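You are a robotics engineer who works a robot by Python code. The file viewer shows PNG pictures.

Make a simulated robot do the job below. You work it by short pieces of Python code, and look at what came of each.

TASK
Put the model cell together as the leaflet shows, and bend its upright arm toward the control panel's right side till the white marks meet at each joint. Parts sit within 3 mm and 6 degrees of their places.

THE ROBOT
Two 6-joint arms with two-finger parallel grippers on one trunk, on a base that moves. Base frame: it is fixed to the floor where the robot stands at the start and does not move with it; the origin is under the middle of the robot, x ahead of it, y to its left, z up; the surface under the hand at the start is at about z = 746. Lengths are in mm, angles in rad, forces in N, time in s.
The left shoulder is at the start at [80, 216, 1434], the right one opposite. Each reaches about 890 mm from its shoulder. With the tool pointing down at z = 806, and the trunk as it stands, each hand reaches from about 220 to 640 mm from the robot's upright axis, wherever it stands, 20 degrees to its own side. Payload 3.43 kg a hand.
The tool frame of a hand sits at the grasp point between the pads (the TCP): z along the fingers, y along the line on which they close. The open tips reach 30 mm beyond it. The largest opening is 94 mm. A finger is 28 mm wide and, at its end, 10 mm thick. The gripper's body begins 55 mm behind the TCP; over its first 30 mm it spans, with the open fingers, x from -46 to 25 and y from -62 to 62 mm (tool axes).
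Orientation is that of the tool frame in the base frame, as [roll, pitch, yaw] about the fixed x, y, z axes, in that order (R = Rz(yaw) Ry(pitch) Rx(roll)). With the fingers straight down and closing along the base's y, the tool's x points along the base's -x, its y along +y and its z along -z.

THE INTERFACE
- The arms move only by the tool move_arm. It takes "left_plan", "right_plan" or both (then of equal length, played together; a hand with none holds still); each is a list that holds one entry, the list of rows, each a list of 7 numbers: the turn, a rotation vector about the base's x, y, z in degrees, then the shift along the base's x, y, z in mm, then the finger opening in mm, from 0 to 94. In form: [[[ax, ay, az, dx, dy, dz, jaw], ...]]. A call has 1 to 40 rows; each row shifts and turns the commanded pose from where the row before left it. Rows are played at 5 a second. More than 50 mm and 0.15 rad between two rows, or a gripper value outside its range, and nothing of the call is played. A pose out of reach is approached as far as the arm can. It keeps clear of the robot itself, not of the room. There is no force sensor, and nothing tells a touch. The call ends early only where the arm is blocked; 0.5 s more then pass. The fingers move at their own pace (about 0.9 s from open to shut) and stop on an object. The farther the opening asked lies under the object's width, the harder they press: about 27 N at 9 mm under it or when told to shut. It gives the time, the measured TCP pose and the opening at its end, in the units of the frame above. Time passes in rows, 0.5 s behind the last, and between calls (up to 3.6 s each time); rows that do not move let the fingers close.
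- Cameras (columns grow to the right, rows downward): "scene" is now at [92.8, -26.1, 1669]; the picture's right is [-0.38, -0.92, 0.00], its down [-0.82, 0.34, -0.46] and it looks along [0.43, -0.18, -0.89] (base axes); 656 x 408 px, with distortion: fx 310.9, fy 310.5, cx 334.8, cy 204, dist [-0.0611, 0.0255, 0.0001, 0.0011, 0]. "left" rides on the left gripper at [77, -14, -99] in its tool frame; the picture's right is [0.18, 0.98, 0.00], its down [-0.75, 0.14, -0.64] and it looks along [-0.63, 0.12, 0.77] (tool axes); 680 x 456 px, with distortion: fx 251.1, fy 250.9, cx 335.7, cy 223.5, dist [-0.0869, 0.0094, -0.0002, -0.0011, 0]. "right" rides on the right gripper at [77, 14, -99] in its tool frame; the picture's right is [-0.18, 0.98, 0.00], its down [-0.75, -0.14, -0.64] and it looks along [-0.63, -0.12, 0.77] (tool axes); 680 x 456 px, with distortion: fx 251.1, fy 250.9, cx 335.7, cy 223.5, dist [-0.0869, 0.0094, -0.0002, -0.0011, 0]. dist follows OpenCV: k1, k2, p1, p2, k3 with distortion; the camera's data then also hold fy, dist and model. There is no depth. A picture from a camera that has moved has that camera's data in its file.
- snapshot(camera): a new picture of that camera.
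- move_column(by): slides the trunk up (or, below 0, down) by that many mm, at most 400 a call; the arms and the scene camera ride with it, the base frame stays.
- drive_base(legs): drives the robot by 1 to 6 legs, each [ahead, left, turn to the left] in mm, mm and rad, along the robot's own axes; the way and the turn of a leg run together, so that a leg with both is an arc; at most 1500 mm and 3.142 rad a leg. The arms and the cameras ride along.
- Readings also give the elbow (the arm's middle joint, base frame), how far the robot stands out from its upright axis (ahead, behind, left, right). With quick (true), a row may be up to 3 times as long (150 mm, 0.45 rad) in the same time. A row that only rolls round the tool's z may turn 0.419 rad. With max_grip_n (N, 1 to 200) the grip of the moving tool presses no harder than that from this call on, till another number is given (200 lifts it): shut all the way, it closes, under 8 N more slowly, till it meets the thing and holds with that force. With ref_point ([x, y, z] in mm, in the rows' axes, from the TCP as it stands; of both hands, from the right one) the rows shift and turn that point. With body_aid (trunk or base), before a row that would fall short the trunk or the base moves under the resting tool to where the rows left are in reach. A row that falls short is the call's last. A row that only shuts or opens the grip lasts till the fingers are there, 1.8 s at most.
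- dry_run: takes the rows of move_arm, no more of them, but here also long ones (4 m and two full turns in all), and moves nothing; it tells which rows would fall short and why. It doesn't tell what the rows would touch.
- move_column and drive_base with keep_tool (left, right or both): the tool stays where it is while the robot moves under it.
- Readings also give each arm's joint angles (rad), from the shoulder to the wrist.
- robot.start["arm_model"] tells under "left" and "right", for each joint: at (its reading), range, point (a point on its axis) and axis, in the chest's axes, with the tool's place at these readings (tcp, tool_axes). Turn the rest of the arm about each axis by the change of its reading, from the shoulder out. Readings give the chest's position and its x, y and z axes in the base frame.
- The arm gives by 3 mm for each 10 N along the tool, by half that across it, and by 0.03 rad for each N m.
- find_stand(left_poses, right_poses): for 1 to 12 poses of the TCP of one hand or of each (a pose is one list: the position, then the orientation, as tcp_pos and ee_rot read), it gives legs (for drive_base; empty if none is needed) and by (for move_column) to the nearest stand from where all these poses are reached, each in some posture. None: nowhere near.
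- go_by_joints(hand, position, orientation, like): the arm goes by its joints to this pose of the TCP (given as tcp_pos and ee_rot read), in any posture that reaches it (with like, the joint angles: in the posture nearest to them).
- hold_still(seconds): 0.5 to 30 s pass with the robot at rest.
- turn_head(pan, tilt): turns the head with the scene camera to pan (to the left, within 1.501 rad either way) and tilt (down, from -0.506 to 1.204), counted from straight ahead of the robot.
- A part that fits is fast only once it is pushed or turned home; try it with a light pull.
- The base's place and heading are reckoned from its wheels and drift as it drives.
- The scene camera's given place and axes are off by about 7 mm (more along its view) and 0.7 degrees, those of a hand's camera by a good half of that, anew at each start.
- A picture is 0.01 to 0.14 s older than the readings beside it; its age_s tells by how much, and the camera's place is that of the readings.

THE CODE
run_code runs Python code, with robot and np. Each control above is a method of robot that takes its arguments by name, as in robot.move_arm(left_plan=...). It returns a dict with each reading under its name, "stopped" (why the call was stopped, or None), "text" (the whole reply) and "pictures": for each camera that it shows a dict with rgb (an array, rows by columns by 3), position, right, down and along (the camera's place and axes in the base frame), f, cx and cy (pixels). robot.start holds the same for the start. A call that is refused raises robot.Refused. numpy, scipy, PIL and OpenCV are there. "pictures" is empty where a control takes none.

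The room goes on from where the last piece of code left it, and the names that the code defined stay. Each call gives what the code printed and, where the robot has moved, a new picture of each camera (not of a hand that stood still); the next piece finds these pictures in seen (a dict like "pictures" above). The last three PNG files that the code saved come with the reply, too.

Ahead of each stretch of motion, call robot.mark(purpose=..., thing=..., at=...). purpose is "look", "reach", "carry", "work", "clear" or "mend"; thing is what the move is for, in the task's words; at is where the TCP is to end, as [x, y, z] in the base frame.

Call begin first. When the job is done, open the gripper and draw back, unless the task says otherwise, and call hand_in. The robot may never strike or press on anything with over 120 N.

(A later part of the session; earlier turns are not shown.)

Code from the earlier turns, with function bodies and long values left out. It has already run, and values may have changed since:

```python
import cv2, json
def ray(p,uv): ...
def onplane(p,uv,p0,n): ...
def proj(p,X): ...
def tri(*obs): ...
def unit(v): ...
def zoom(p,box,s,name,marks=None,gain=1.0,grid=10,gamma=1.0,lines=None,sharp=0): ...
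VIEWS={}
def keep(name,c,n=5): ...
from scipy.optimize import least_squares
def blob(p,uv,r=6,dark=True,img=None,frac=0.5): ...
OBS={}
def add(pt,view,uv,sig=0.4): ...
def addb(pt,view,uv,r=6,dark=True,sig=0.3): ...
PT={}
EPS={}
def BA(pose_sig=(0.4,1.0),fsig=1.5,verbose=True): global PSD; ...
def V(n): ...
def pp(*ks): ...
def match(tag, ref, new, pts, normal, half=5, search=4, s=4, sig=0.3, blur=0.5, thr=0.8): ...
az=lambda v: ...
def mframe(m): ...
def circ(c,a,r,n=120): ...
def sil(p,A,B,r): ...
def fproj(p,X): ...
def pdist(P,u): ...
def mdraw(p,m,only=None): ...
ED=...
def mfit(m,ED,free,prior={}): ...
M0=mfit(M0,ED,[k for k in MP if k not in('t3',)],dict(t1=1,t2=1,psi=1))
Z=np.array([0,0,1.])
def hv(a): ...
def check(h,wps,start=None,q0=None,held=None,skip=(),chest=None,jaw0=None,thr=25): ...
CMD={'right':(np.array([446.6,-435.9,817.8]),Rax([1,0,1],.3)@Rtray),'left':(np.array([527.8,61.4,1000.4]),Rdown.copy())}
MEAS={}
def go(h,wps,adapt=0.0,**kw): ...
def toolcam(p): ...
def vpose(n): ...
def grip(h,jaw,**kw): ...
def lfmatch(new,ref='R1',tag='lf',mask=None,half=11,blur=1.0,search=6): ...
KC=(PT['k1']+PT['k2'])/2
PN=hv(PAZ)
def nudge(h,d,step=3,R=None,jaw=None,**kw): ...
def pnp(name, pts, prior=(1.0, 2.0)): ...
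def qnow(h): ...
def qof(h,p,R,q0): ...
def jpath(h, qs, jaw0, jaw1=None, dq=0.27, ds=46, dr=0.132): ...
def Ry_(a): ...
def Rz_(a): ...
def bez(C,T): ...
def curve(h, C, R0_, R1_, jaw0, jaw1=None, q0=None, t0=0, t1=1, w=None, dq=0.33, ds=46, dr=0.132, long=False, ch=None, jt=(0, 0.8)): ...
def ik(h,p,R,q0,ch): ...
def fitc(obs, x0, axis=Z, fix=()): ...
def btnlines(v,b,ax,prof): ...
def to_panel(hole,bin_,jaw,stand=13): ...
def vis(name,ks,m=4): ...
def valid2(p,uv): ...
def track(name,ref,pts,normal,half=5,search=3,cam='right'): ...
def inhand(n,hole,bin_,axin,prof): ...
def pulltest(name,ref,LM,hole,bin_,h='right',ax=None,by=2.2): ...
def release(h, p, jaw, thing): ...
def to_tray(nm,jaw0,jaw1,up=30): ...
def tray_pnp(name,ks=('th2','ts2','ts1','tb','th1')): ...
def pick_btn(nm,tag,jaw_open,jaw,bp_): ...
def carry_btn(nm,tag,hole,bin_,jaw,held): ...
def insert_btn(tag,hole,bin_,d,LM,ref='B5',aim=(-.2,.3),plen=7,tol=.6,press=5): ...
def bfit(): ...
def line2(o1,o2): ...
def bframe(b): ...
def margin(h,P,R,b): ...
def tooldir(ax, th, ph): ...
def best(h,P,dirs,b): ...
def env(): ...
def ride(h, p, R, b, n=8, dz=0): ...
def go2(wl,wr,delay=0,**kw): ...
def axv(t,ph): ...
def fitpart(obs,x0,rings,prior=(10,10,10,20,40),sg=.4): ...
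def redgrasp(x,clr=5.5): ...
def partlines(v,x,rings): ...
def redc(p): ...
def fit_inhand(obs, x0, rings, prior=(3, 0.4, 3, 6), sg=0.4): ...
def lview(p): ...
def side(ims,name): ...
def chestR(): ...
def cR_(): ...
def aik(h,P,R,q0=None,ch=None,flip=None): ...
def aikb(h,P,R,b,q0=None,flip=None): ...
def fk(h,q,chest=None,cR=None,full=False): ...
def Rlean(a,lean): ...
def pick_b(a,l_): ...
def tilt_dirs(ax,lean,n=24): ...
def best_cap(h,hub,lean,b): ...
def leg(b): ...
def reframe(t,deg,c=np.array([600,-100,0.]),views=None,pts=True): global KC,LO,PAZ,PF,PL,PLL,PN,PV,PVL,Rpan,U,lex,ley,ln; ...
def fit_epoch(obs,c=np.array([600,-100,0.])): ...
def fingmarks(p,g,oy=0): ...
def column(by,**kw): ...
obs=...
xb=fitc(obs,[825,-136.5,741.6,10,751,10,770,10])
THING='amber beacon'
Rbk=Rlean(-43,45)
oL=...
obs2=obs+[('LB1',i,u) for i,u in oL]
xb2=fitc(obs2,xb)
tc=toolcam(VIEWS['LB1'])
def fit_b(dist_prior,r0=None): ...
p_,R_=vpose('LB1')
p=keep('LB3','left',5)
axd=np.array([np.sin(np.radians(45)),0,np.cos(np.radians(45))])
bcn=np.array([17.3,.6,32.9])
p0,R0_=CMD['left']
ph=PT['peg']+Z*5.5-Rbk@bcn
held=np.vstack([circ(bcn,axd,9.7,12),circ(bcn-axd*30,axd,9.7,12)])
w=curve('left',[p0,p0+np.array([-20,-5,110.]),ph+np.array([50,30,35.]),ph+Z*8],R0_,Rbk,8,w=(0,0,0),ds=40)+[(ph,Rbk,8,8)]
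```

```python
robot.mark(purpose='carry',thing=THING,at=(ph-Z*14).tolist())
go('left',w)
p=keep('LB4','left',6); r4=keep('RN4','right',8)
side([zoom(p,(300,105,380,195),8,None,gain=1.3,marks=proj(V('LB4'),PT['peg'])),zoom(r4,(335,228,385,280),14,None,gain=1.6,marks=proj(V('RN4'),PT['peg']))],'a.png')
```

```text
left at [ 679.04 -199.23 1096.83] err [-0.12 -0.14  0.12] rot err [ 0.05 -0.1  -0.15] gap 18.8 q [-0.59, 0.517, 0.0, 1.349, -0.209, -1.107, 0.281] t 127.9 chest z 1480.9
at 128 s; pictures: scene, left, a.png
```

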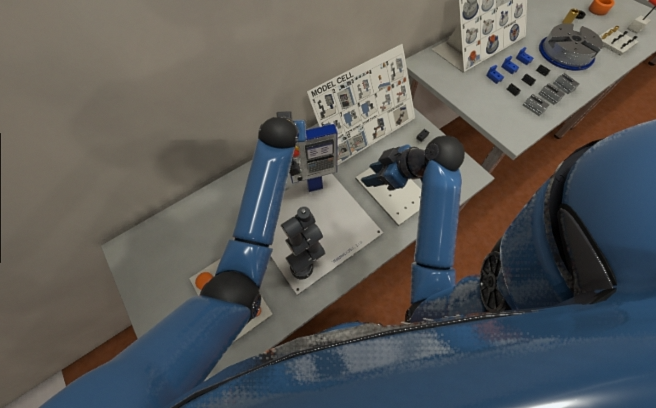

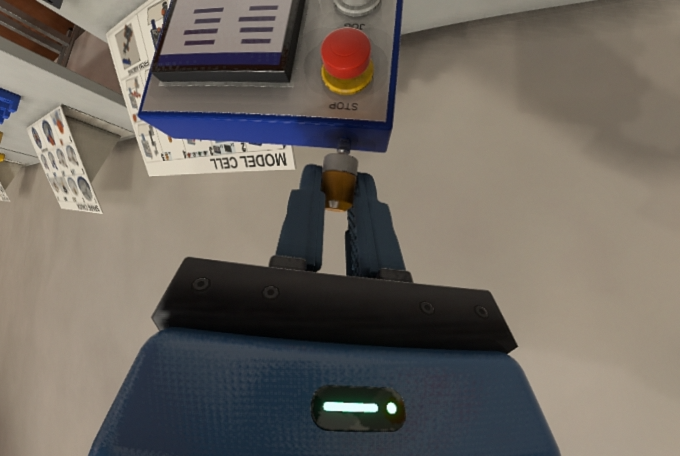

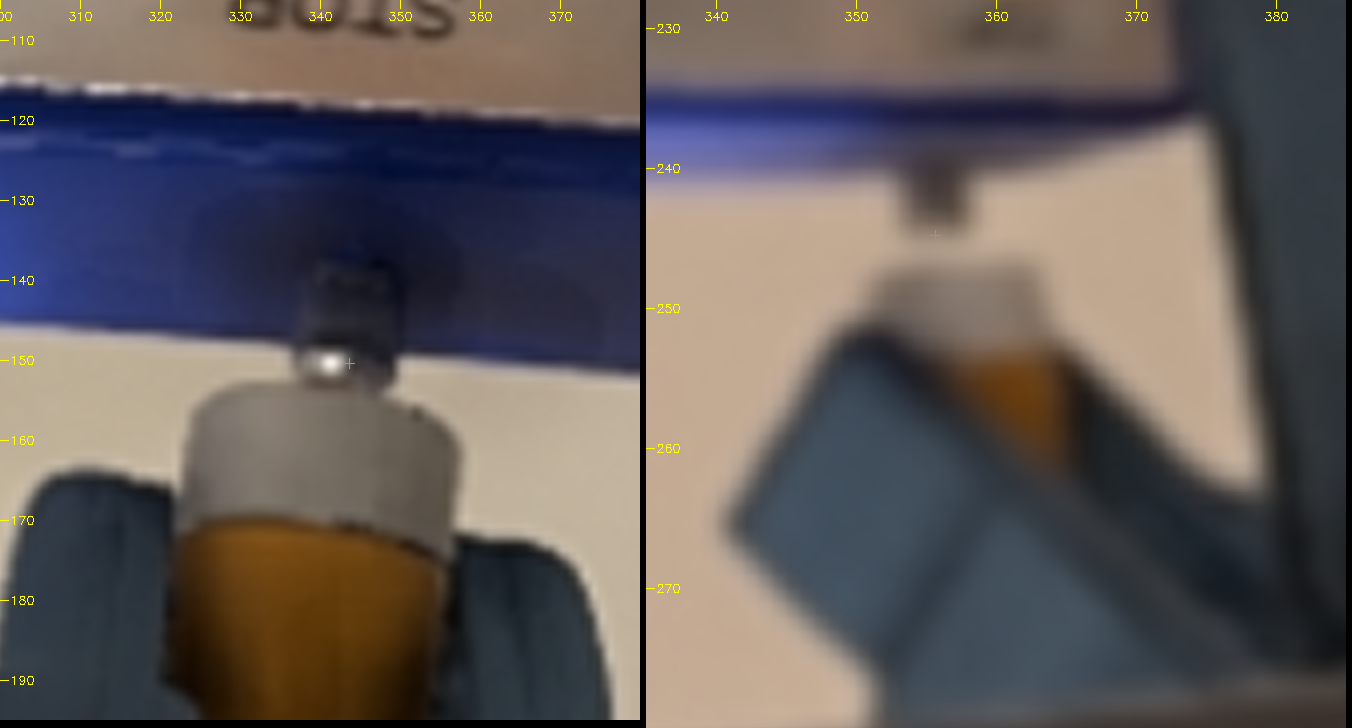

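```python
def edge(p,u,d,L=2.5,ch=None,sg=0,wid=0.8):
    # sub-pixel edge near u along direction d
    d=np.array(d,float)/np.linalg.norm(d); n=np.array([-d[1],d[0]]); t=np.arange(-L-1.5,L+1.51,.1); src=p.get('rgbf',p['rgb'].astype(np.float32)); S=0
    for o in(-wid,0,wid):
        P=(np.array(u,float)+t[:,None]*d+o*n).astype(np.float32); S=S+cv2.remap(src,P[None,:,0],P[None,:,1],cv2.INTER_CUBIC)[0]/3
    if ch is None: ch=np.array([.299,.587,.114])
    g=np.gradient(cv2.GaussianBlur((S@ch).astype(np.float32)[None],(0,0),3)[0]); g=np.abs(g) if sg==0 else g*sg
    m=np.abs(t)<=L; i=np.argmax(np.where(m,g,-1e9)); a=i
    while a>0 and g[a-1]>g[i]*.5 and i-a<15: a-=1
    b=i
    while b<len(t)-1 and g[b+1]>g[i]*.5 and b-i<15: b+=1
    wg=g[a:b+1]-g[i]*.5; return np.array(u,float)+d*(t[a:b+1]@wg/wg.sum())
def fitcyl(obs,c0,r0,ax=Z,span=(-10,15),fixr=None):
    # obs: (camera, [uv]) on the side outlines of a cylinder with a known axis direction
    e1=unit(np.cross(ax,[.1,.9,.3])); e2=np.cross(ax,e1)
    def res(x):
        c=c0+e1*x[0]+e2*x[1]; o=[]
        for v,us in obs:
            cs=[fproj(v,s) for s in sil(v,c+ax*span[0],c+ax*span[1],x[2])]; o+=[min(pdist(P,np.array(u)) for P in cs)/.2 for u in us]
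        return np.r_[o,x[:2]/10,(x[2]-r0)/(.01 if fixr else 3)]
    s=least_squares(res,[0,0,r0]); c=c0+e1*s.x[0]+e2*s.x[1]; print('cyl',c,'r %.2f rms %.2f'%(s.x[2],np.sqrt(np.mean(s.fun**2)))); return c
pL,pR=VIEWS['LB4'],VIEWS['RN4']
pegR=[edge(pR,(353.2,v),(1,0),1.5,sg=-1) for v in(242,243)]+[edge(pR,(358.2,v),(1,0),1.5,sg=1) for v in(242,243)]
bR=[edge(pR,(350.8,v),(1,0),1.3,sg=-1,wid=.4) for v in(248.3,249)]+[edge(pR,(363.5,v),(1,0),1.5,sg=1,wid=.4) for v in(248.3,249,250)]
pegL=[edge(pL,(337,v),(1,0),1.5,ch=np.array([0,0,1.]),sg=-1) for v in(143,145)]+[edge(pL,(350.2,v),(1,0),1.5,ch=np.array([0,0,1.]),sg=1) for v in(144,146)]+[edge(pL,(336.6,149.5),(1,0),1.5,sg=-1,wid=.3),edge(pL,(349.7,151.5),(1,0),1.5,sg=1,wid=.3)]
bL=[edge(pL,(323.4,v),(1,0),1.5,sg=-1) for v in(159,161,163)]+[edge(pL,(357.4,v),(1,0),1.5,sg=1) for v in(163,166,169)]
print(np.array(pegR),np.array(bR),np.array(pegL),np.array(bL))
cp=fitcyl([(V('RN4'),pegR),(V('LB4'),pegL)],PT['peg'],4); cb=fitcyl([(V('RN4'),bR),(V('LB4'),bL)],PT['peg']+Z*8,9.7)
F43=np.array([hv(-43),hv(47),Z]); print('beacon - peg (fwd,left)',F43@(cb-cp))
p_,R_=vpose('LB4'); print('in hand',F43@(cb-p_),F43@(Rbk@bcn))
```

```text
[[353.26 242.  ]
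 [353.26 243.  ]
 [358.05 242.  ]
 [358.12 243.  ]] [[351.13 248.3 ]
 [350.89 249.  ]
 [363.34 248.3 ]
 [363.5  249.  ]
 [363.8  250.  ]] [[338.93 143.  ]
 [338.99 145.  ]
 [350.69 144.  ]
 [350.65 146.  ]
 [336.31 149.5 ]
 [349.57 151.5 ]] [[323.54 159.  ]
 [322.89 161.  ]
 [322.69 163.  ]
 [357.59 163.  ]
 [357.2  166.  ]
 [356.77 169.  ]]
cyl [ 687.17 -205.75 1055.71] r 3.57 rms 2.23
cyl [ 684.52 -205.09 1063.71] r 9.66 rms 0.94
beacon - peg (fwd,left) [-2.39 -1.33  8.  ]
in hand [  8.59   0.06 -33.  ] [ 11.03   0.6  -35.5 ]
at 128 s; pictures: none, as the robot has not moved
```

```python
pegL=[(337.4,143),(336.3,149.5),(350.65,145),(349.6,151.5)]
cp=fitcyl([(V('RN4'),pegR),(V('LB4'),pegL)],PT['peg'],4); e=F43@(cb-cp); print(e)
# height of the beacon's foot
tc=V('LB4'); ring=[edge(pL,u,(0,1),1.5) for u in[(328,154.3),(332,153.3),(353,156.8)]]
zs=np.arange(1055,1066,.1); zb=zs[np.argmin([sum(pdist(fproj(tc,circ(np.r_[cb[:2],z],Z,9.66)),u)**2 for u in ring) for z in zs])]; print('foot z',zb)
bcn=R_.T@(np.r_[cb[:2],zb]-p_); print(bcn)
add('peg','LB4',(343,151.0),.4)
robot.mark(purpose='work',thing=THING,at=(ph-Z*14).tolist())
nudge('left',-hv(-43)*e[0]-hv(47)*e[1]-Z*(zb-1055.7-2.2),step=5)
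p=keep('LB5','left',6); r4=keep('RN5','right',8)
side([zoom(p,(300,105,380,195),8,None,gain=1.6,marks=proj(V('LB5'),PT['peg'])),zoom(r4,(335,228,385,280),14,None,gain=1.6,marks=proj(V('RN5'),PT['peg']))],'a.png')
```

```text
cyl [ 686.7  -205.83 1055.71] r 3.85 rms 0.61
[-2.1  -0.95  8.  ]
foot z 1062.3999999999933
[18.22  0.02 30.32]
left at [ 681.19 -199.61 1092.34] err [-0.16  0.21  0.13] rot err [ 0.13 -0.16 -0.16] gap 18.8 q [-0.588, 0.518, 0.0, 1.332, -0.208, -1.091, 0.281] t 128.6 chest z 1480.9
at 129 s; pictures: scene, left, a.png
```

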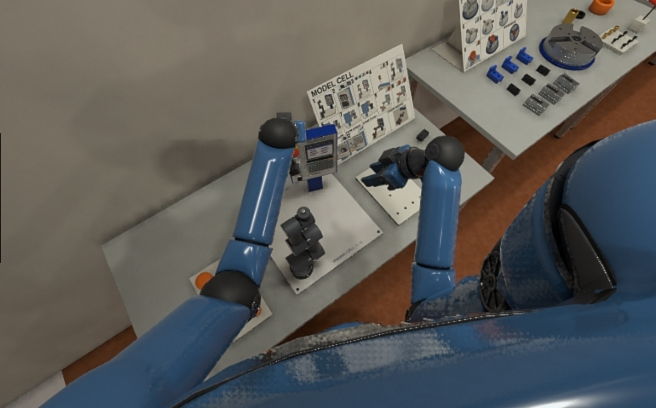

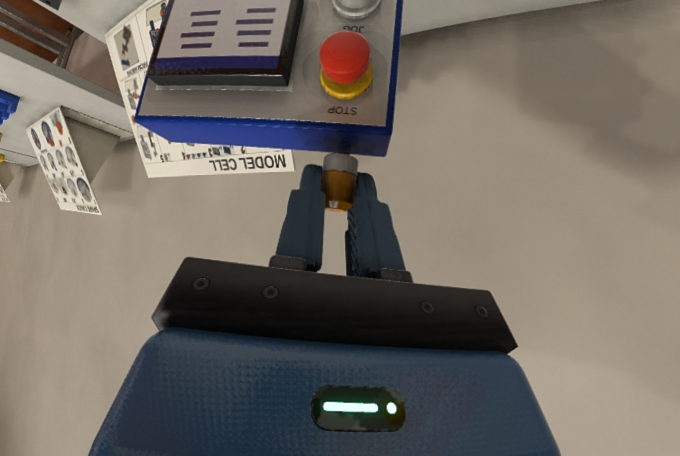

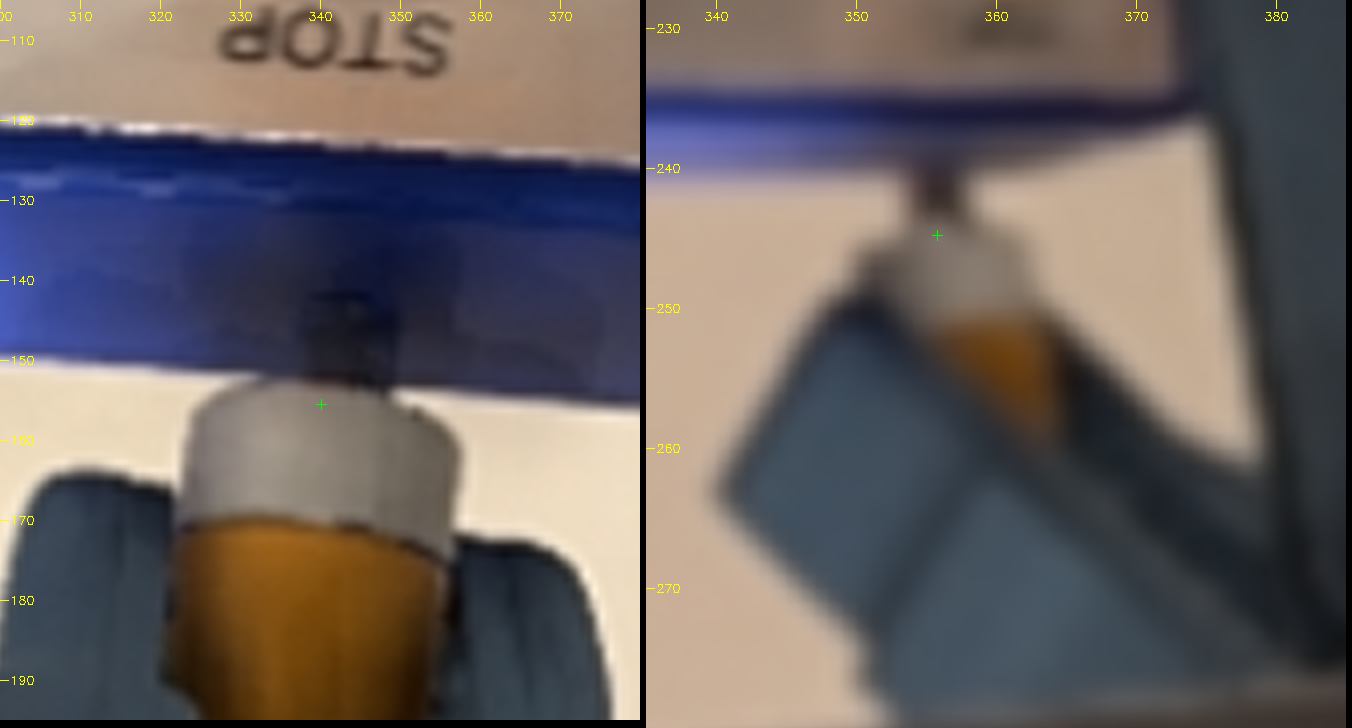

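```python
def locals_(tag,ref,us,p0,n):
    ks=[]
    for i,u in enumerate(us):
        k=f'{tag}{i}'; PT[k]=onplane(V(ref),u,p0,n); OBS[k]={ref:(np.array(u,float),.3)}; ks.append(k)
    return ks
def retrack(name,ref,ks,normal,half=6,search=4,prior=(1.2,1.5),blur=.5):
    EPS.pop(name,None); match('',ref,name,ks,normal,half=half,search=search,thr=.75,blur=blur); d={k:OBS[k].pop(name)[0] for k in ks if name in OBS[k]}; print(len(d),'landmarks',end='; '); return pnp(name,d,prior=prior)
LBK=locals_('lb','LB4',[(334,105),(350,106),(343,25)],KC,PN)+locals_('lc','LB4',[(222,42),(190,42),(240,42),(272,42),(222,20),(250,18)],PT['ms2'],PN)
p_,R_=retrack('LB5','LB4',LBK,PN); d=F43@(p_+R_@bcn-cp); print('foot - peg top',d)
pR=VIEWS['RN5']; pg2=[edge(pR,(353.2,241.5),(1,0),1.5,sg=-1,wid=.4),edge(pR,(358.2,241.5),(1,0),1.5,sg=1,wid=.4)]; print(pg2)
def shift(a,b,box,search=8):
    x0,y0,x1,y1=box; s=8; A=zoom(a,box,s,None,grid=0).astype(np.float32); B=zoom(b,(x0-search,y0-search,x1+search,y1+search),s,None,grid=0).astype(np.float32)
    c=cv2.matchTemplate(B,A,cv2.TM_CCOEFF_NORMED); j,i=np.unravel_index(c.argmax(),c.shape); return np.array([i,j])/s-search,c.max()
print('finger',shift(VIEWS['RN4'],pR,(338,254,368,274)),'panel',shift(VIEWS['RN4'],pR,(330,205,372,236),2))
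print('expected',proj(V('RN4'),p_+R_@np.array([0,-10,20.]))-proj(V('RN4'),vpose('LB4')[0]+vpose('LB4')[1]@np.array([0,-10,20.])))
```

```text
9 landmarks; pnp rms px 0.19 eps [-1.4   0.77 -1.4   0.11 -0.03 -0.56]
foot - peg top [-0.72 -0.56  3.37]
[array([353.68, 241.5 ]), array([357.93, 241.5 ])]
finger (array([-0.75, -2.38]), np.float32(0.9961727)) panel (array([0.12, 0.  ]), np.float32(0.99815696))
expected [[-0.86 -2.15]]
at 129 s; pictures: none, as the robot has not moved
```

```python
def trk(name,ref,ks,normal,h,pt,tgt,F,**kw):
    keep(name,h,4); p,R=retrack(name,ref,ks,normal,**kw); d=F@(p+R@pt-tgt); print('offset',d,'cmd-true',F@(CMD[h][0]-p)); return d
nudge('left',-hv(-43)*d[0]-hv(47)*d[1]-Z*1.8,step=4)
d=trk('LB6','LB4',LBK,PN,'left',bcn,cp,F43)
if np.abs(d[:2]).max()<.55:
    nudge('left',-Z*(d[2]+5),step=2.4)
    d=trk('LB7','LB4',LBK,PN,'left',bcn,cp,F43)
```

```text
left at [ 681.12 -199.22 1091.48] err [-1.13  0.68  1.08] rot err [ 0.07 -0.13 -0.21] gap 18.8 q [-0.588, 0.518, 0.0, 1.33, -0.208, -1.087, 0.283] t 128.9 chest z 1481.9
9 landmarks; pnp rms px 0.19 eps [-2.02  1.62 -0.36  0.02  0.06 -0.39]
offset [-0.1  -0.43  2.3 ] cmd-true [ 1.36  1.81 -1.92]
left at [ 680.45 -199.27 1084.36] err [-1.8   0.63  1.25] rot err [-0.04 -0.11 -0.15] gap 18.8 q [-0.586, 0.515, 0.0, 1.314, -0.209, -1.068, 0.288] t 129.8 chest z 1481.9
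9 landmarks; pnp rms px 0.48 eps [-0.02  2.3   0.19  0.05  0.25  0.61]
offset [-0.68 -0.12 -4.56] cmd-true [ 1.99  1.49 -2.35]
at 130 s; pictures: scene, left
```

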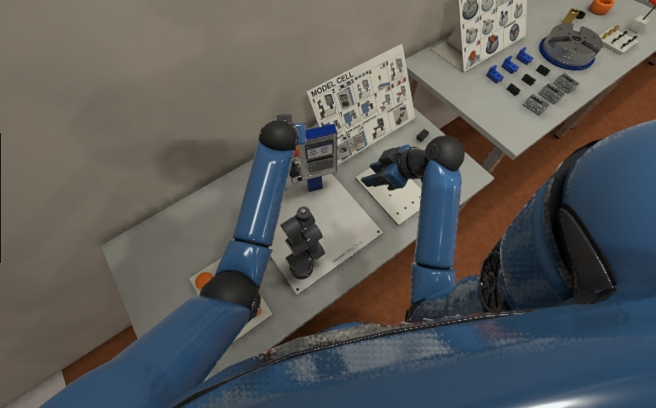

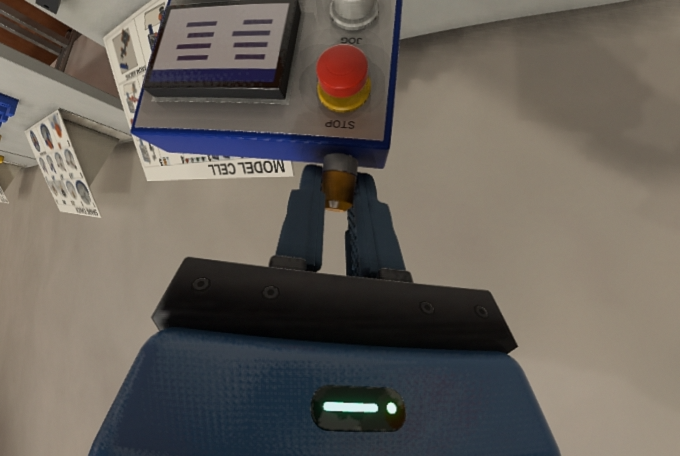

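```python
LBK=[k for k in LBK if k!='lb2']
nudge('left',-Z*8+hv(-43)*1.2,step=2.8)
d=trk('LB8','LB4',LBK,PN,'left',bcn,cp,F43)
r4=keep('RN6','right',6)
side([zoom(VIEWS['LB8'],(300,125,380,215),8,None,gain=1.6),zoom(r4,(335,222,385,274),14,None,gain=1.6,marks=proj(V('RN6'),PT['peg']))],'a.png')
print(shift(VIEWS['LB4'],VIEWS['LB8'],(326,165,352,205),3))
```

```text
left at [ 680.52 -199.5  1083.69] err [-2.61  1.22  8.58] rot err [-0.28 -0.32 -0.15] gap 18.8 q [-0.586, 0.518, 0.0, 1.297, -0.211, -1.052, 0.291] t 130.6 chest z 1482.1
8 landmarks; pnp rms px 0.14 eps [-0.33  0.16 -0.26 -0.02 -0.14 -0.29]
offset [-0.65 -0.2  -6.02] cmd-true [ 3.36  1.5  -8.83]
(array([-0.25,  0.12]), np.float32(0.90821606))
at 131 s; pictures: scene, a.png
```

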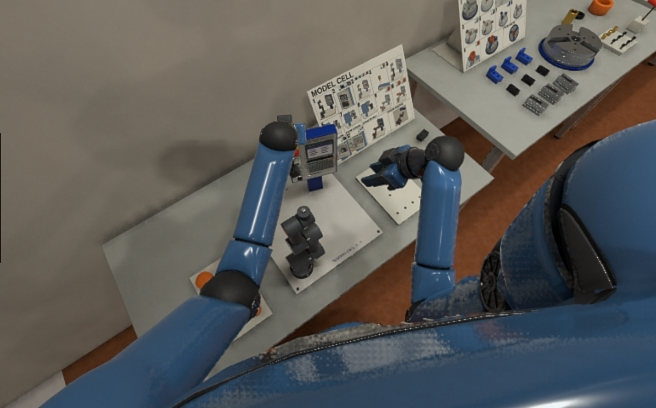

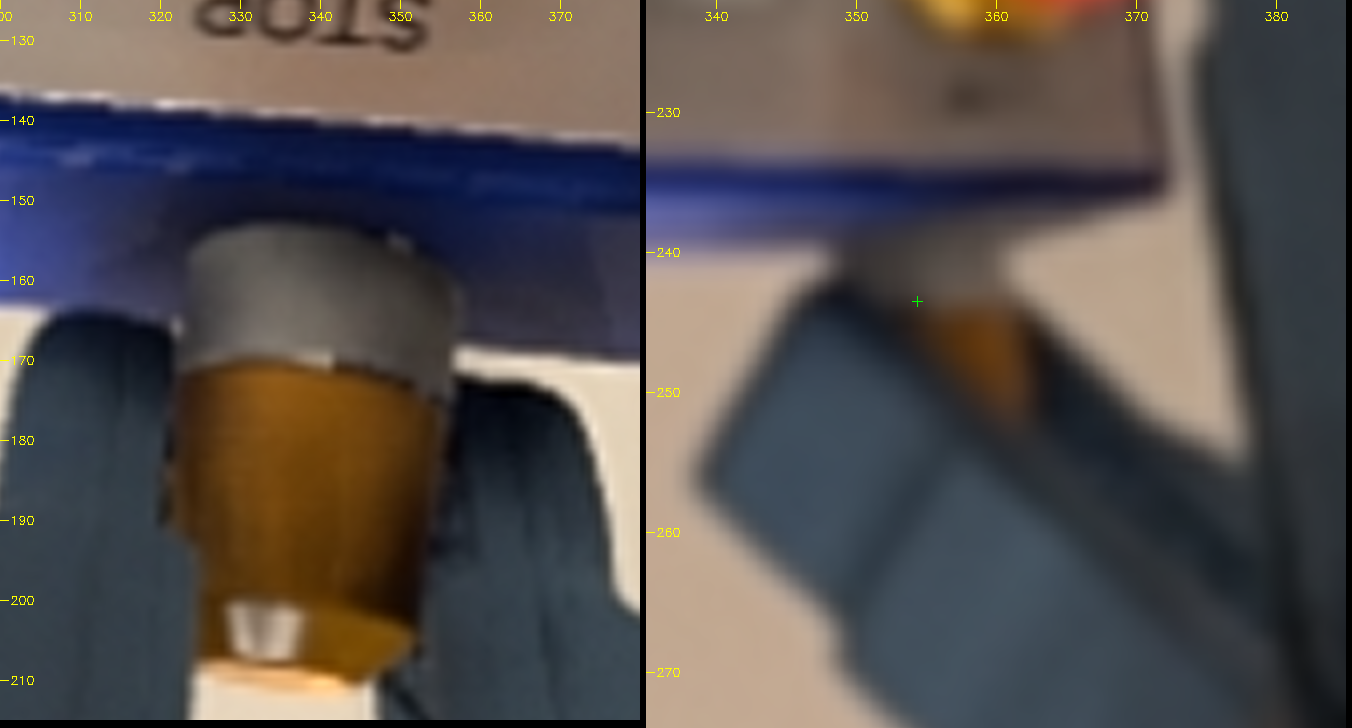

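```python
pL=VIEWS['LB4']; tc=V('LB4')
ub=edge(pL,(344.5,137),(0,1),2,ch=np.array([1,1,1.]),sg=-1,wid=2); zs=np.arange(1044,1054,.1)
near=lambda z:fproj(tc,(np.r_[cp[:2],z]+unit((tc['position']-cp)*[1,1,0])*3.85)[None])[0]
zp=zs[np.argmin([abs(near(z)[1]-ub[1]) for z in zs])]; print(ub,'peg foot z',zp,'beacon foot now',cp[2]+d[2])
zoom(pL,(320,120,370,165),14,'a.png',gain=3,lines=[fproj(tc,circ(np.r_[cp[:2],z],Z,3.85)) for z in(zp,cp[2])])
c0=np.array([1.7,1.6,-2.1])   # command minus true pose while free
p_,R_=vpose('LB8'); free=p_+F43.T@c0
go('left',[(free+Z*1.1,None,None,8)]); d1=trk('LB9','LB4',LBK,PN,'left',bcn,cp,F43)
go('left',[(free-Z*3.5+hv(-43)*.7,None,None,8)]); d2=trk('LB10','LB4',LBK,PN,'left',bcn,cp,F43)
```

```text
[344.5  136.46] peg foot z 1049.2999999999952 beacon foot now 1049.6921260564714
left at [ 681.01 -199.04 1083.54] err [-0.97  0.47  0.6 ] rot err [-0.11 -0.13 -0.14] gap 18.8 q [-0.586, 0.513, 0.0, 1.312, -0.209, -1.065, 0.29] t 131.2 chest z 1481.7
8 landmarks; pnp rms px 0.14 eps [-1.41  0.19 -0.35 -0.02 -0.3  -0.35]
offset [-0.6  -0.16 -6.04] cmd-true [ 1.52  1.57 -1.02]
left at [ 680.69 -199.13 1083.97] err [-1.8   0.87  5.62] rot err [-0.33 -0.27 -0.17] gap 18.8 q [-0.586, 0.515, 0.0, 1.306, -0.211, -1.056, 0.29] t 131.7 chest z 1481.3
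8 landmarks; pnp rms px 0.14 eps [-1.08 -0.48  0.24  0.19 -0.4   0.7 ]
offset [-0.66 -0.11 -6.09] cmd-true [ 2.39  1.47 -5.54]
at 132 s; pictures: scene, a.png
```

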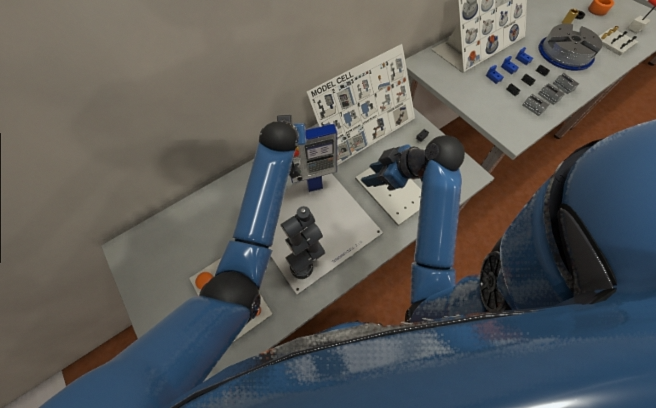

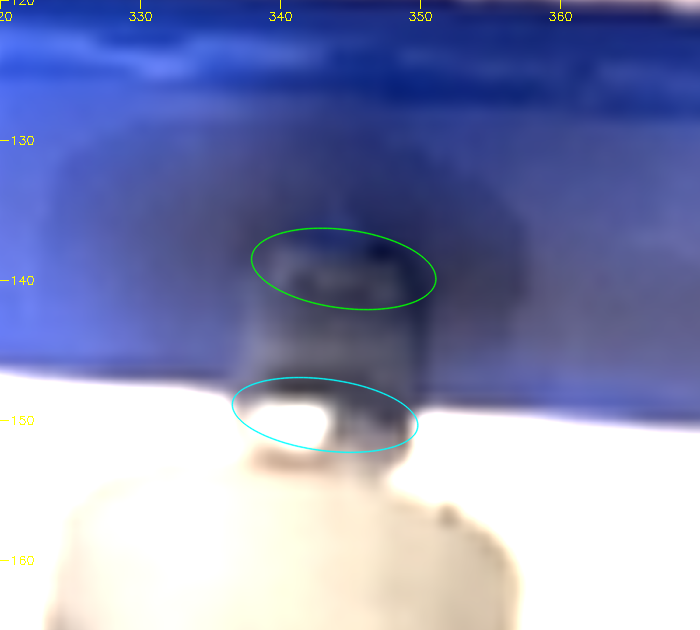

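```python
print(M0); print({v:[(k,w,len(us)) for k,w,us in ED[v]] for v in ED})
ims=[zoom(VIEWS['RN2'],(510,55,680,400),3.5,None,gain=2.2,grid=20),zoom(VIEWS['RN3'],(455,0,655,280),4.2,None,gain=2.2,grid=20)]
side(ims,'a.png')
zoom(VIEWS['RN1'],(465,0,675,340),4,'b.png',gain=2.2,grid=20);
```

```text
{'bx': 482.13346687835474, 'by': -12.385430325084974, 'psi': np.float64(-10.113654452182931), 'z1': 837.0335490350797, 'L1': 125.12498914694174, 'L2': 104.82359378185686, 'L3': 31.23046513820291, 't1': 0.6623568482671117, 't2': 0.028749543157032105, 't3': 0, 'rB': 35.575779267465215, 'zB': 758.5241797239804, 'rS': 28.832542958905826, 'rE': 24.85925203323065, 'rW': 20.148606521898778, 'rU': 17.60355890939305, 'rF': 15.301848586464418, 'rH': 15.058258538947618, 'a1': 31.14242056695568, 'a0': -30.319599843899223, 'b0': -73.42005898636164, 'c0': -74.1578571778614, 'c1': -30.7740496053611, 'd1': 13.043484997548308, 'e1': 10.194228894278904, 'e0': -22.76830553137684, 'f0': -60.190299915489256, 'tU': -52.75331859133982, 'tF': -8.695849006166513, 'tH': -43.96413410503629, 'rh': 5.136399671132749}
{'L0b': [('wh', 1, 6), ('wA', 1, 7), ('wA', 's', 3), ('fo', 's', 6), ('eh', 1, 1), ('eB', 1, 3), ('eB', 's', 4), ('eA', 0, 4), ('eA', 1, 2), ('sA', 1, 2), ('sA', 's', 4), ('sA', 0, 2), ('sB', 0, 2), ('base', 1, 4), ('up', 's', 2)], 'S3': [('wA', 's', 2), ('wA', 1, 1), ('wA', 0, 2), ('wB', 0, 2), ('wB', 's', 2), ('ha', 1, 4), ('eA', 0, 2), ('eA', 's', 4), ('eA', 1, 2), ('eB', 1, 2), ('eB', 's', 2), ('sA', 1, 2), ('sA', 0, 2), ('sB', 0, 2), ('sB', 's', 2), ('base', 0, 3), ('up', 's', 2), ('fo', 's', 2)]}
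at 132 s; pictures: a.png, b.png
```

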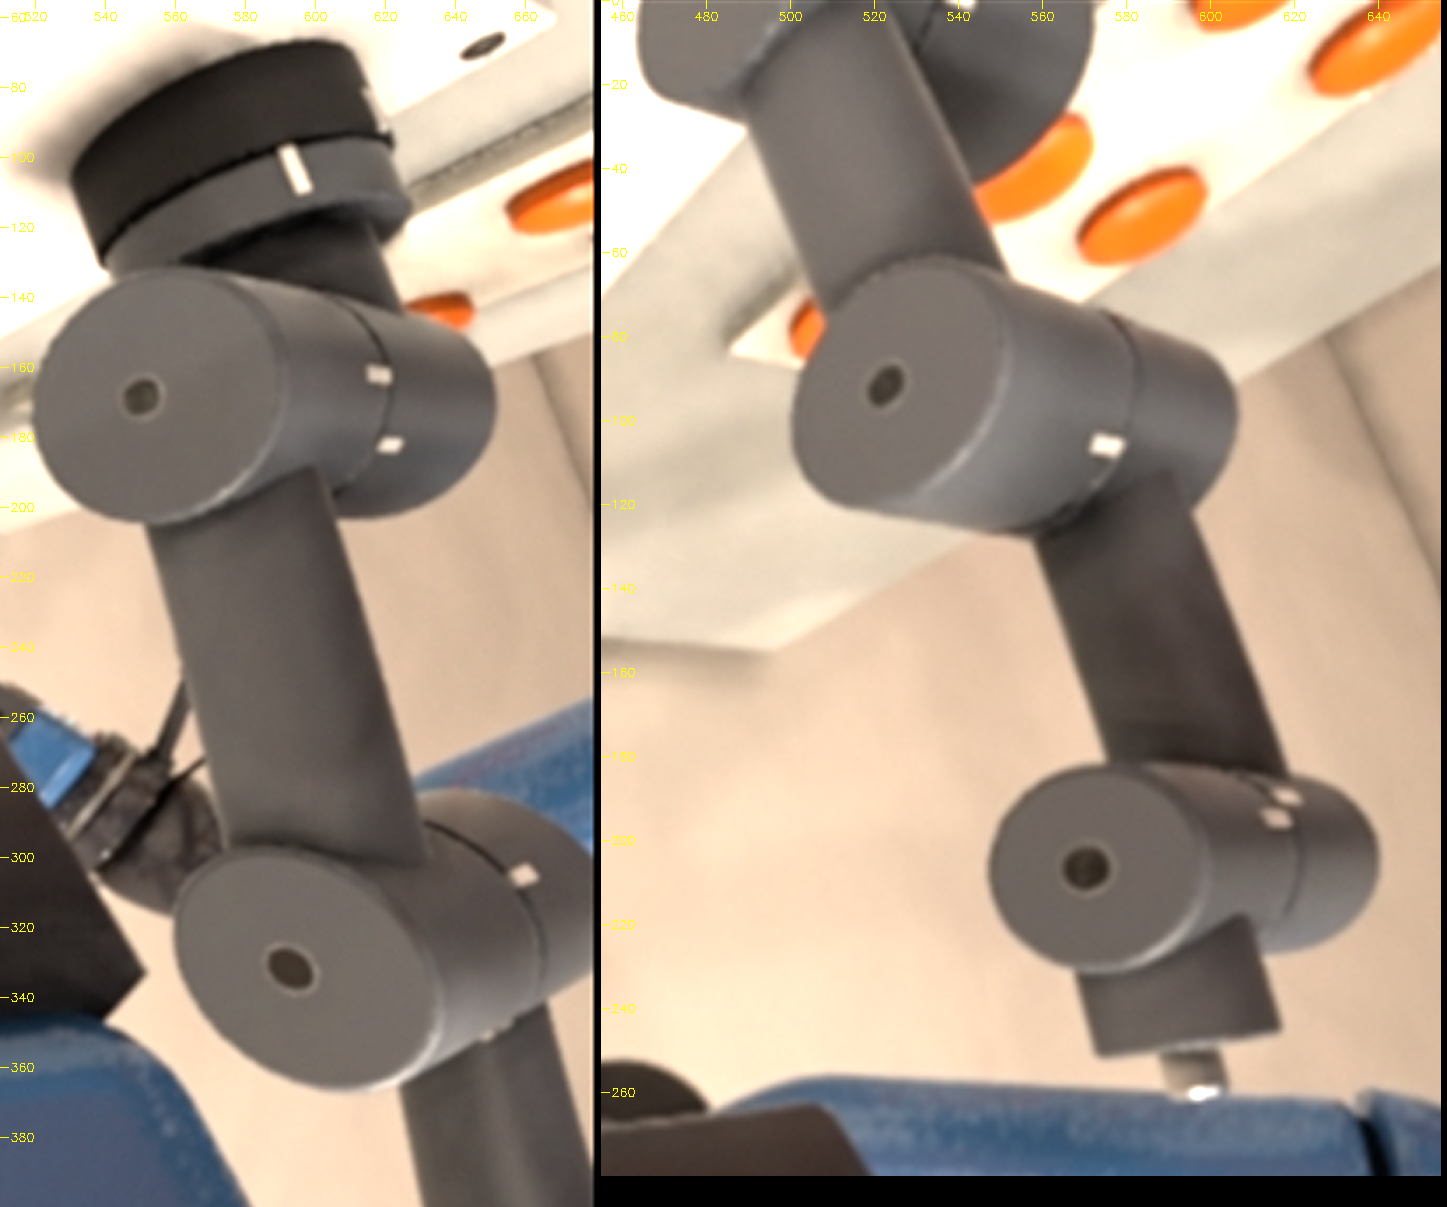

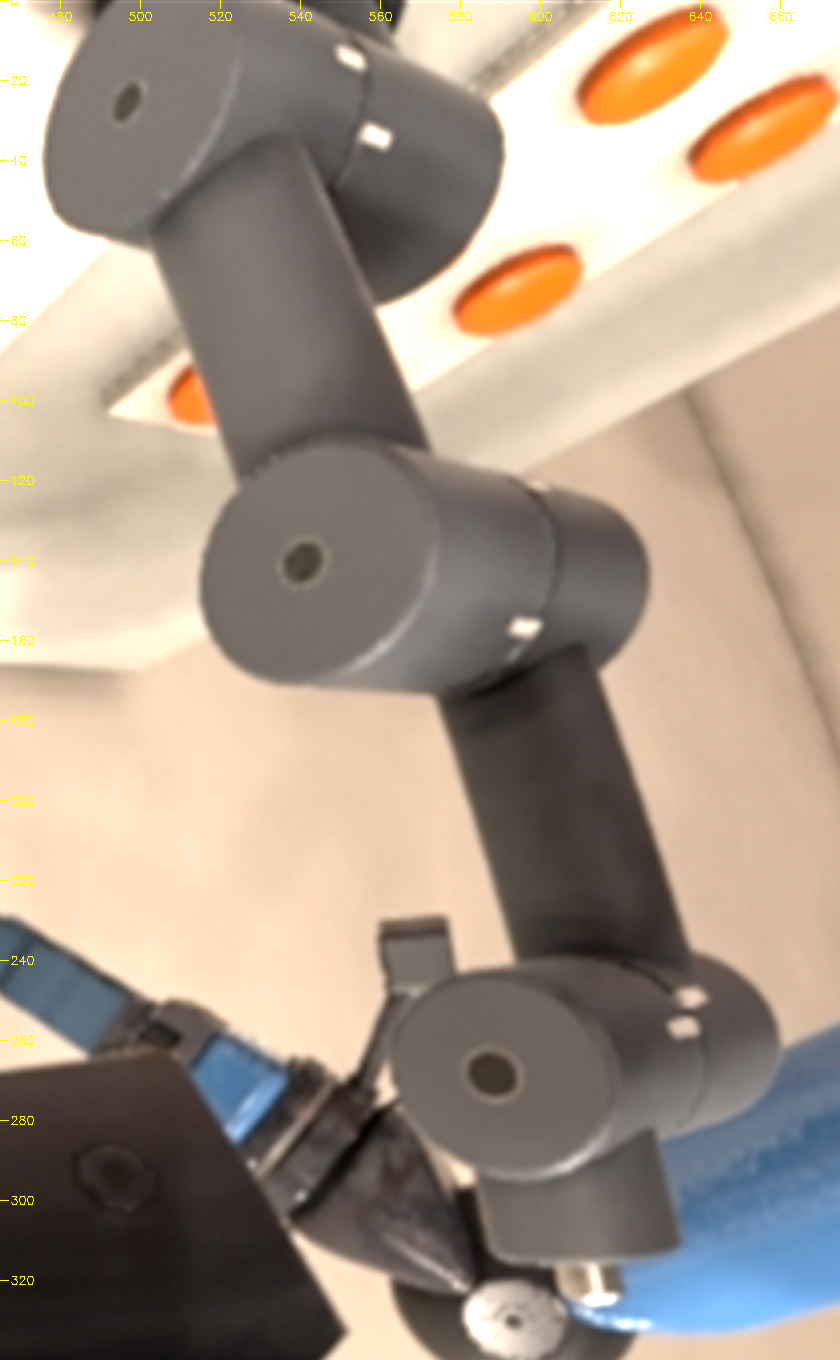

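```python
addb('hE','RN3',(522.8,92),7.5); addb('hW','RN3',(570.5,206.7),8)
addb('pFR','RN3',proj(V('RN3'),PT['pFR'])[0],5); addb('pFL','RN3',proj(V('RN3'),PT['pFL'])[0],4)
lfmatch('RN3',mask=lambda u:u[0]<240 and u[1]<240)
OBS['peg'].pop('LB4',None)
BA(verbose=False); pp('hS','hE','hW')
def zc(x0,y0,s,off=0): return lambda L:[(x0+(X-off)/s,y0+Y/s) for X,Y in L]
a=zc(510,55,3.5)
ED['RN2']=[('sB',0,a([(34,415),(70,315),(170,267),(150,522),(70,490)])),('sA',0,a([(335,305),(375,345),(390,420),(365,470)])),('sA',1,a([(470,345),(496,410),(460,485),(390,515)])),('sA','s',a([(280,287),(400,313)])),
('up','s',a([(152,545),(215,820),(333,500),(425,845)])),('eA',0,a([(175,930),(215,860),(270,846),(330,1089),(230,1045)])),('eA',1,a([(430,822),(490,865),(535,930),(545,990)])),('base',0,a([(72,180),(130,115),(230,58),(320,40),(350,48)]))]
a=zc(455,0,4.2,601)
ED['RN3']=[('eA',0,a([(792,420),(820,325),(920,256),(870,511),(812,480)])),('eA',1,a([(1115,315),(1137,370),(1128,440),(1085,505)])),('eB',1,a([(1215,358),(1238,415),(1215,485)])),('eA','s',a([(1060,295),(950,525)])),
('fo','s',a([(1040,550),(1110,750),(1197,525),(1283,765)])),('wB',0,a([(988,872),(1020,800),(1095,765),(1100,971),(1020,945)])),('wA',0,a([(1240,775),(1295,830),(1303,880),(1280,935)])),('wA',1,a([(1350,797),(1379,860),(1350,925),(1290,952)])),('ha','s',a([(1080,985),(1095,1045),(1255,935),(1279,1020)])),('ha',1,a([(1100,1056),(1190,1041),(1278,1030)]))]
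a=zc(465,0,4)
ED['RN1']=[('sB',0,a([(45,150),(65,70),(60,210)])),('sA',0,a([(340,30),(367,90),(355,155)])),('sA',1,a([(480,100),(503,155),(470,240),(400,295)])),('up','s',a([(155,245),(238,470),(330,200),(428,440)])),
('eA',0,a([(201,580),(240,495),(340,437),(300,684),(225,650)])),('eA',1,a([(525,483),(557,540),(545,620)])),('eB',1,a([(625,520),(649,575),(620,650)])),('fo','s',a([(443,710),(515,945),(600,685),(685,935)])),
('wB',0,a([(392,1060),(430,995),(490,973),(525,1178),(440,1145)])),('wA',0,a([(630,966),(690,1015),(705,1075)])),('wA',1,a([(745,975),(779,1040),(745,1105)])),('ha','s',a([(478,1175),(490,1240),(657,1140),(678,1235)])),('ha',1,a([(520,1260),(600,1258),(670,1250)]))]
free=[k for k in M0 if k not in('zB',)]
M1=mfit(M0,ED,free)
f=mframe(M1); print('holes',f['S']+f['l']*M1['b0']-PT['hS'],f['E']+f['l']*M1['c0']-PT['hE'],f['W']+f['l']*M1['f0']-PT['hW'])
side([zoom(VIEWS['RN2'],(510,55,680,400),3.3,None,gain=2.2,grid=20,lines=mdraw(V('RN2'),M1)),zoom(VIEWS['RN1'],(465,0,675,340),3.3,None,gain=2.2,grid=20,lines=mdraw(V('RN1'),M1))],'a.png')
```

```text
no lf502_358 0.82089454
no lf682_394 0.76446253
leaflet pts 60
right [ -1.77  -1.66   3.66  -3.72   3.   -13.02] sd [0.16 0.19 0.16 0.71 0.59 0.43]
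left [ 0.76 -1.57 -4.33 -4.1  -3.21  3.6 ] sd [0.5  0.5  0.52 1.62 1.65 1.18]
scene [ 2.31 -9.02 -0.64  1.1  -6.57 -9.96] sd [1.28 1.49 0.86 1.52 1.32 0.93]
epoch [ 0.18 -0.19 -0.07] [0.3  0.29 0.39]
hS [467.94 -85.31 839.47] sd [0.51 0.64 0.48]
hE [468.18 -84.8  964.68] sd [0.44 0.52 0.27]
hW [ 470.1   -72.26 1070.17] sd [0.85 1.18 0.26]
rms 1.4745465211347608 {'bx': 480.2, 'by': -12.0, 'psi': -10.5, 'z1': 840.3, 'L1': 124.7, 'L2': 105.1, 'L3': 34.9, 't1': 0.2, 't2': -0.5, 't3': 0.5, 'rB': 34.7, 'rS': 28.2, 'rE': 24.8, 'rW': 19.0, 'rU': 17.3, 'rF': 14.3, 'rH': 14.4, 'a1': 28.7, 'a0': -30.8, 'b0': -73.5, 'c0': -72.6, 'c1': -30.0, 'd1': 12.1, 'e1': 11.0, 'e0': -24.4, 'f0': -62.0, 'tU': -52.6, 'tF': -7.7, 'tH': -45.3, 'rh': 5.1}
holes [-1.13  1.    0.85] [-0.79  1.26  0.38] [-1.36 -0.68 -0.01]
at 132 s; pictures: a.png
```

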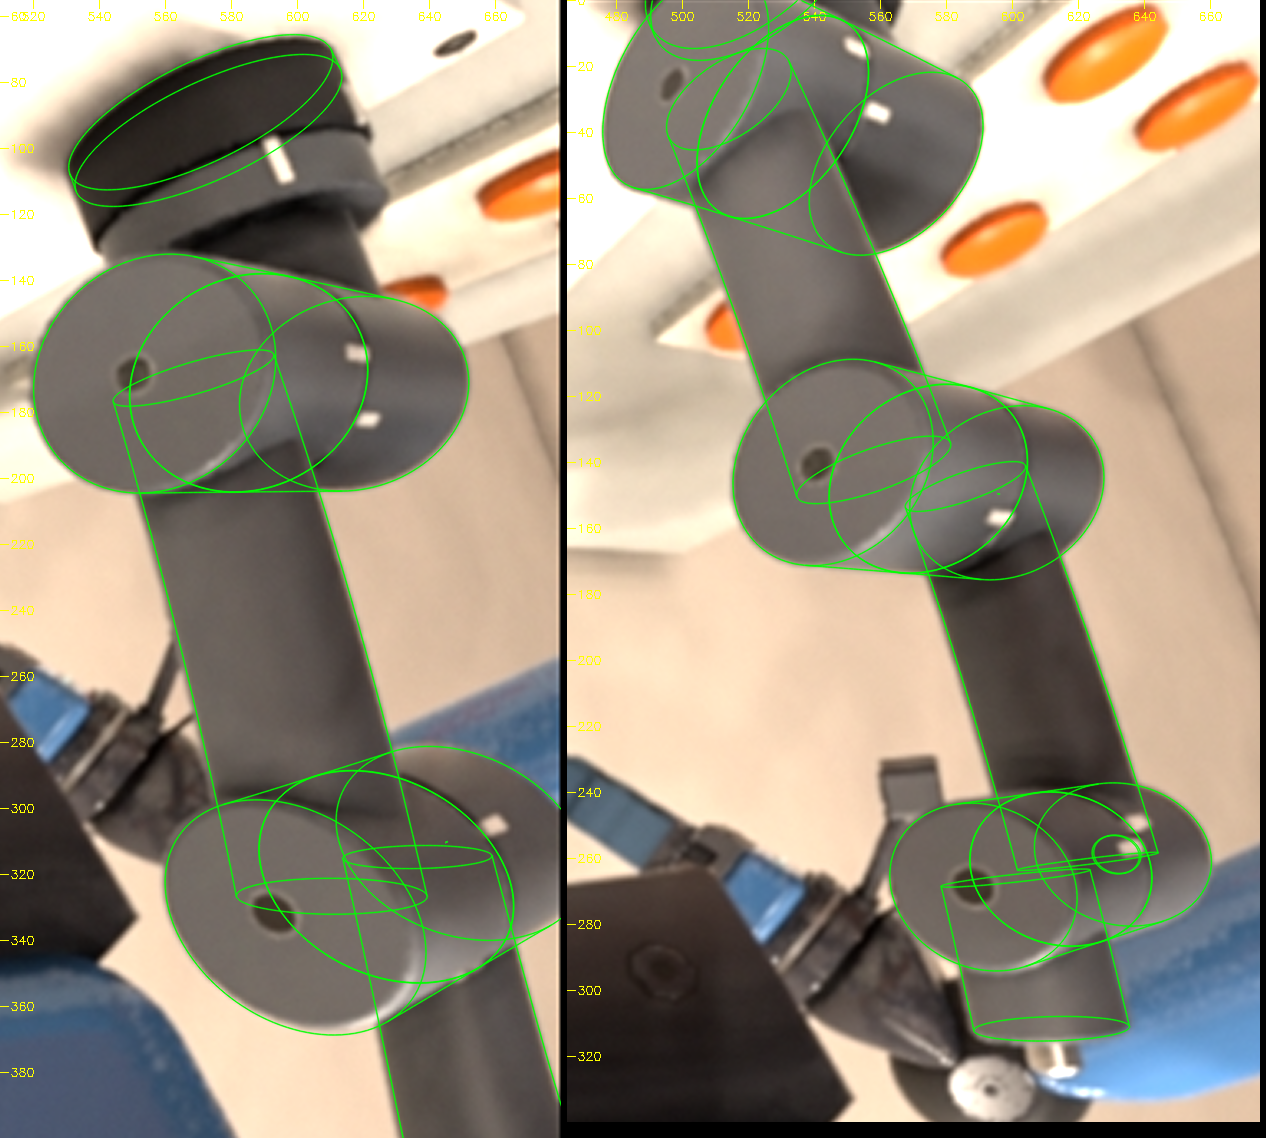

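```python
def oncyl(v,u,c,ax,r):
    o,d=ray(v,u); w=o-c; w=w-ax*(w@ax); e=d-ax*(d@ax); A=e@e;B=w@e;C=w@w-r*r; D=B*B-A*C
    return o+d*((-B-np.sqrt(max(D,0)))/A),D>0
def markang(m,j,n,u,r=None,bl=True):
    f=mframe(m); v=V(n)
    if bl: u=blob(VIEWS[n],u,5 if VIEWS[n]['cam']!='scene' else 3,dark=False)
    if j=='b':
        c=np.array([m['bx'],m['by'],0]); X,ok=oncyl(v,u,c,Z,r or 34); return round(az(X-c),1),round(X[2],1),ok
    c=f[j]; X,ok=oncyl(v,u,c,f['l'],r or m['r'+j]); return round(np.degrees(np.arctan2((X-c)@f['v'],(X-c)@Z)),1),round((X-c)@f['l'],1),ok
MKO={'S fix':[('RN2',(621.3,182)),('RN1',(558.8,34)),('R22',(500,94))],'S mov':[('RN2',(618,162)),('RN1',(552.3,14.2))],'E fix':[('RN1',(596,156.7)),('RN3',(575.6,106)),('R22',(521.7,189.5))],'E mov':[('RN2',(659.5,305.2))],
'W fix':[('RN1',(637.8,249.2)),('RN3',(618.3,189.3))],'W mov':[('RN1',(635.8,256.7)),('RN3',(616,194.7))],'b mov':[('RN2',(594.3,103.3)),('R22',(485.5,49))]}
for k,L in MKO.items():
    print(k,[markang(M1,k[0],n,u,bl=k[0]!='W') for n,u in L])
    if len(L)>1:
        X,e=tri(*[(V(n),u) for n,u in L]); f=mframe(M1); c=f[k[0]] if k[0]!='b' else f['S']; d_=X-c; print('    tri',np.round([np.degrees(np.arctan2(d_@f['v'],d_@Z)),np.hypot(d_@f['v'],d_@Z),d_@f['l']] if k[0]!='b' else [az(d_),np.hypot(*d_[:2]),X[2]],1),e)
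print('E mov r23',markang(M1,'E','RN2',(659.5,305.2),23.3))
ims=[]
for n in('F1','F2','F4','SN2','SN1'):
    u=proj(V(n),[M1['bx']-20,M1['by']-10,770])[0]; w_=45 if n[0]=='F' else 18; ims.append(zoom(VIEWS[n],(u[0]-w_,u[1]-w_,u[0]+w_,u[1]+w_),200/w_,None,gain=2))
side(ims[:3],'a.png'); side(ims[3:],'b.png')
```

```text
S fix [(np.float64(-50.2), np.float64(-24.1), np.True_), (np.float64(-50.3), np.float64(-24.0), np.True_), (np.float64(-50.6), np.float64(-23.7), np.True_)]
    tri [-50.3  28.3 -24.5] [0.07 0.21 0.22]
S mov [(np.float64(-80.8), np.float64(-35.3), np.True_), (np.float64(-80.7), np.float64(-35.2), np.True_)]
    tri [-80.8  28.2 -35.6] [0. 0.]
E fix [(np.float64(-39.6), np.float64(-34.1), np.True_), (np.float64(-39.6), np.float64(-34.9), np.True_), (np.float64(-39.3), np.float64(-33.6), np.True_)]
    tri [-39.7  25.  -34.8] [0.03 0.03 0.01]
E mov [(np.float64(-116.3), np.float64(-22.8), np.True_)]
W fix [(np.float64(-116.2), np.float64(-19.4), np.True_), (np.float64(-118.5), np.float64(-17.6), np.True_)]
    tri [-115.1   20.   -21.9] [0.13 0.13]
W mov [(np.float64(-100.4), np.float64(-31.0), np.True_), (np.float64(-100.9), np.float64(-30.4), np.True_)]
    tri [-100.3   19.3  -31.5] [0.09 0.09]
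b mov [(-144.8, np.float64(787.7), np.True_), (-145.2, np.float64(788.6), np.True_)]
    tri [-144.2   34.7  787.8] [0.06 0.06]
E mov r23 (np.float64(-116.1), np.float64(-18.9), np.True_)
at 132 s; pictures: a.png, b.png
```

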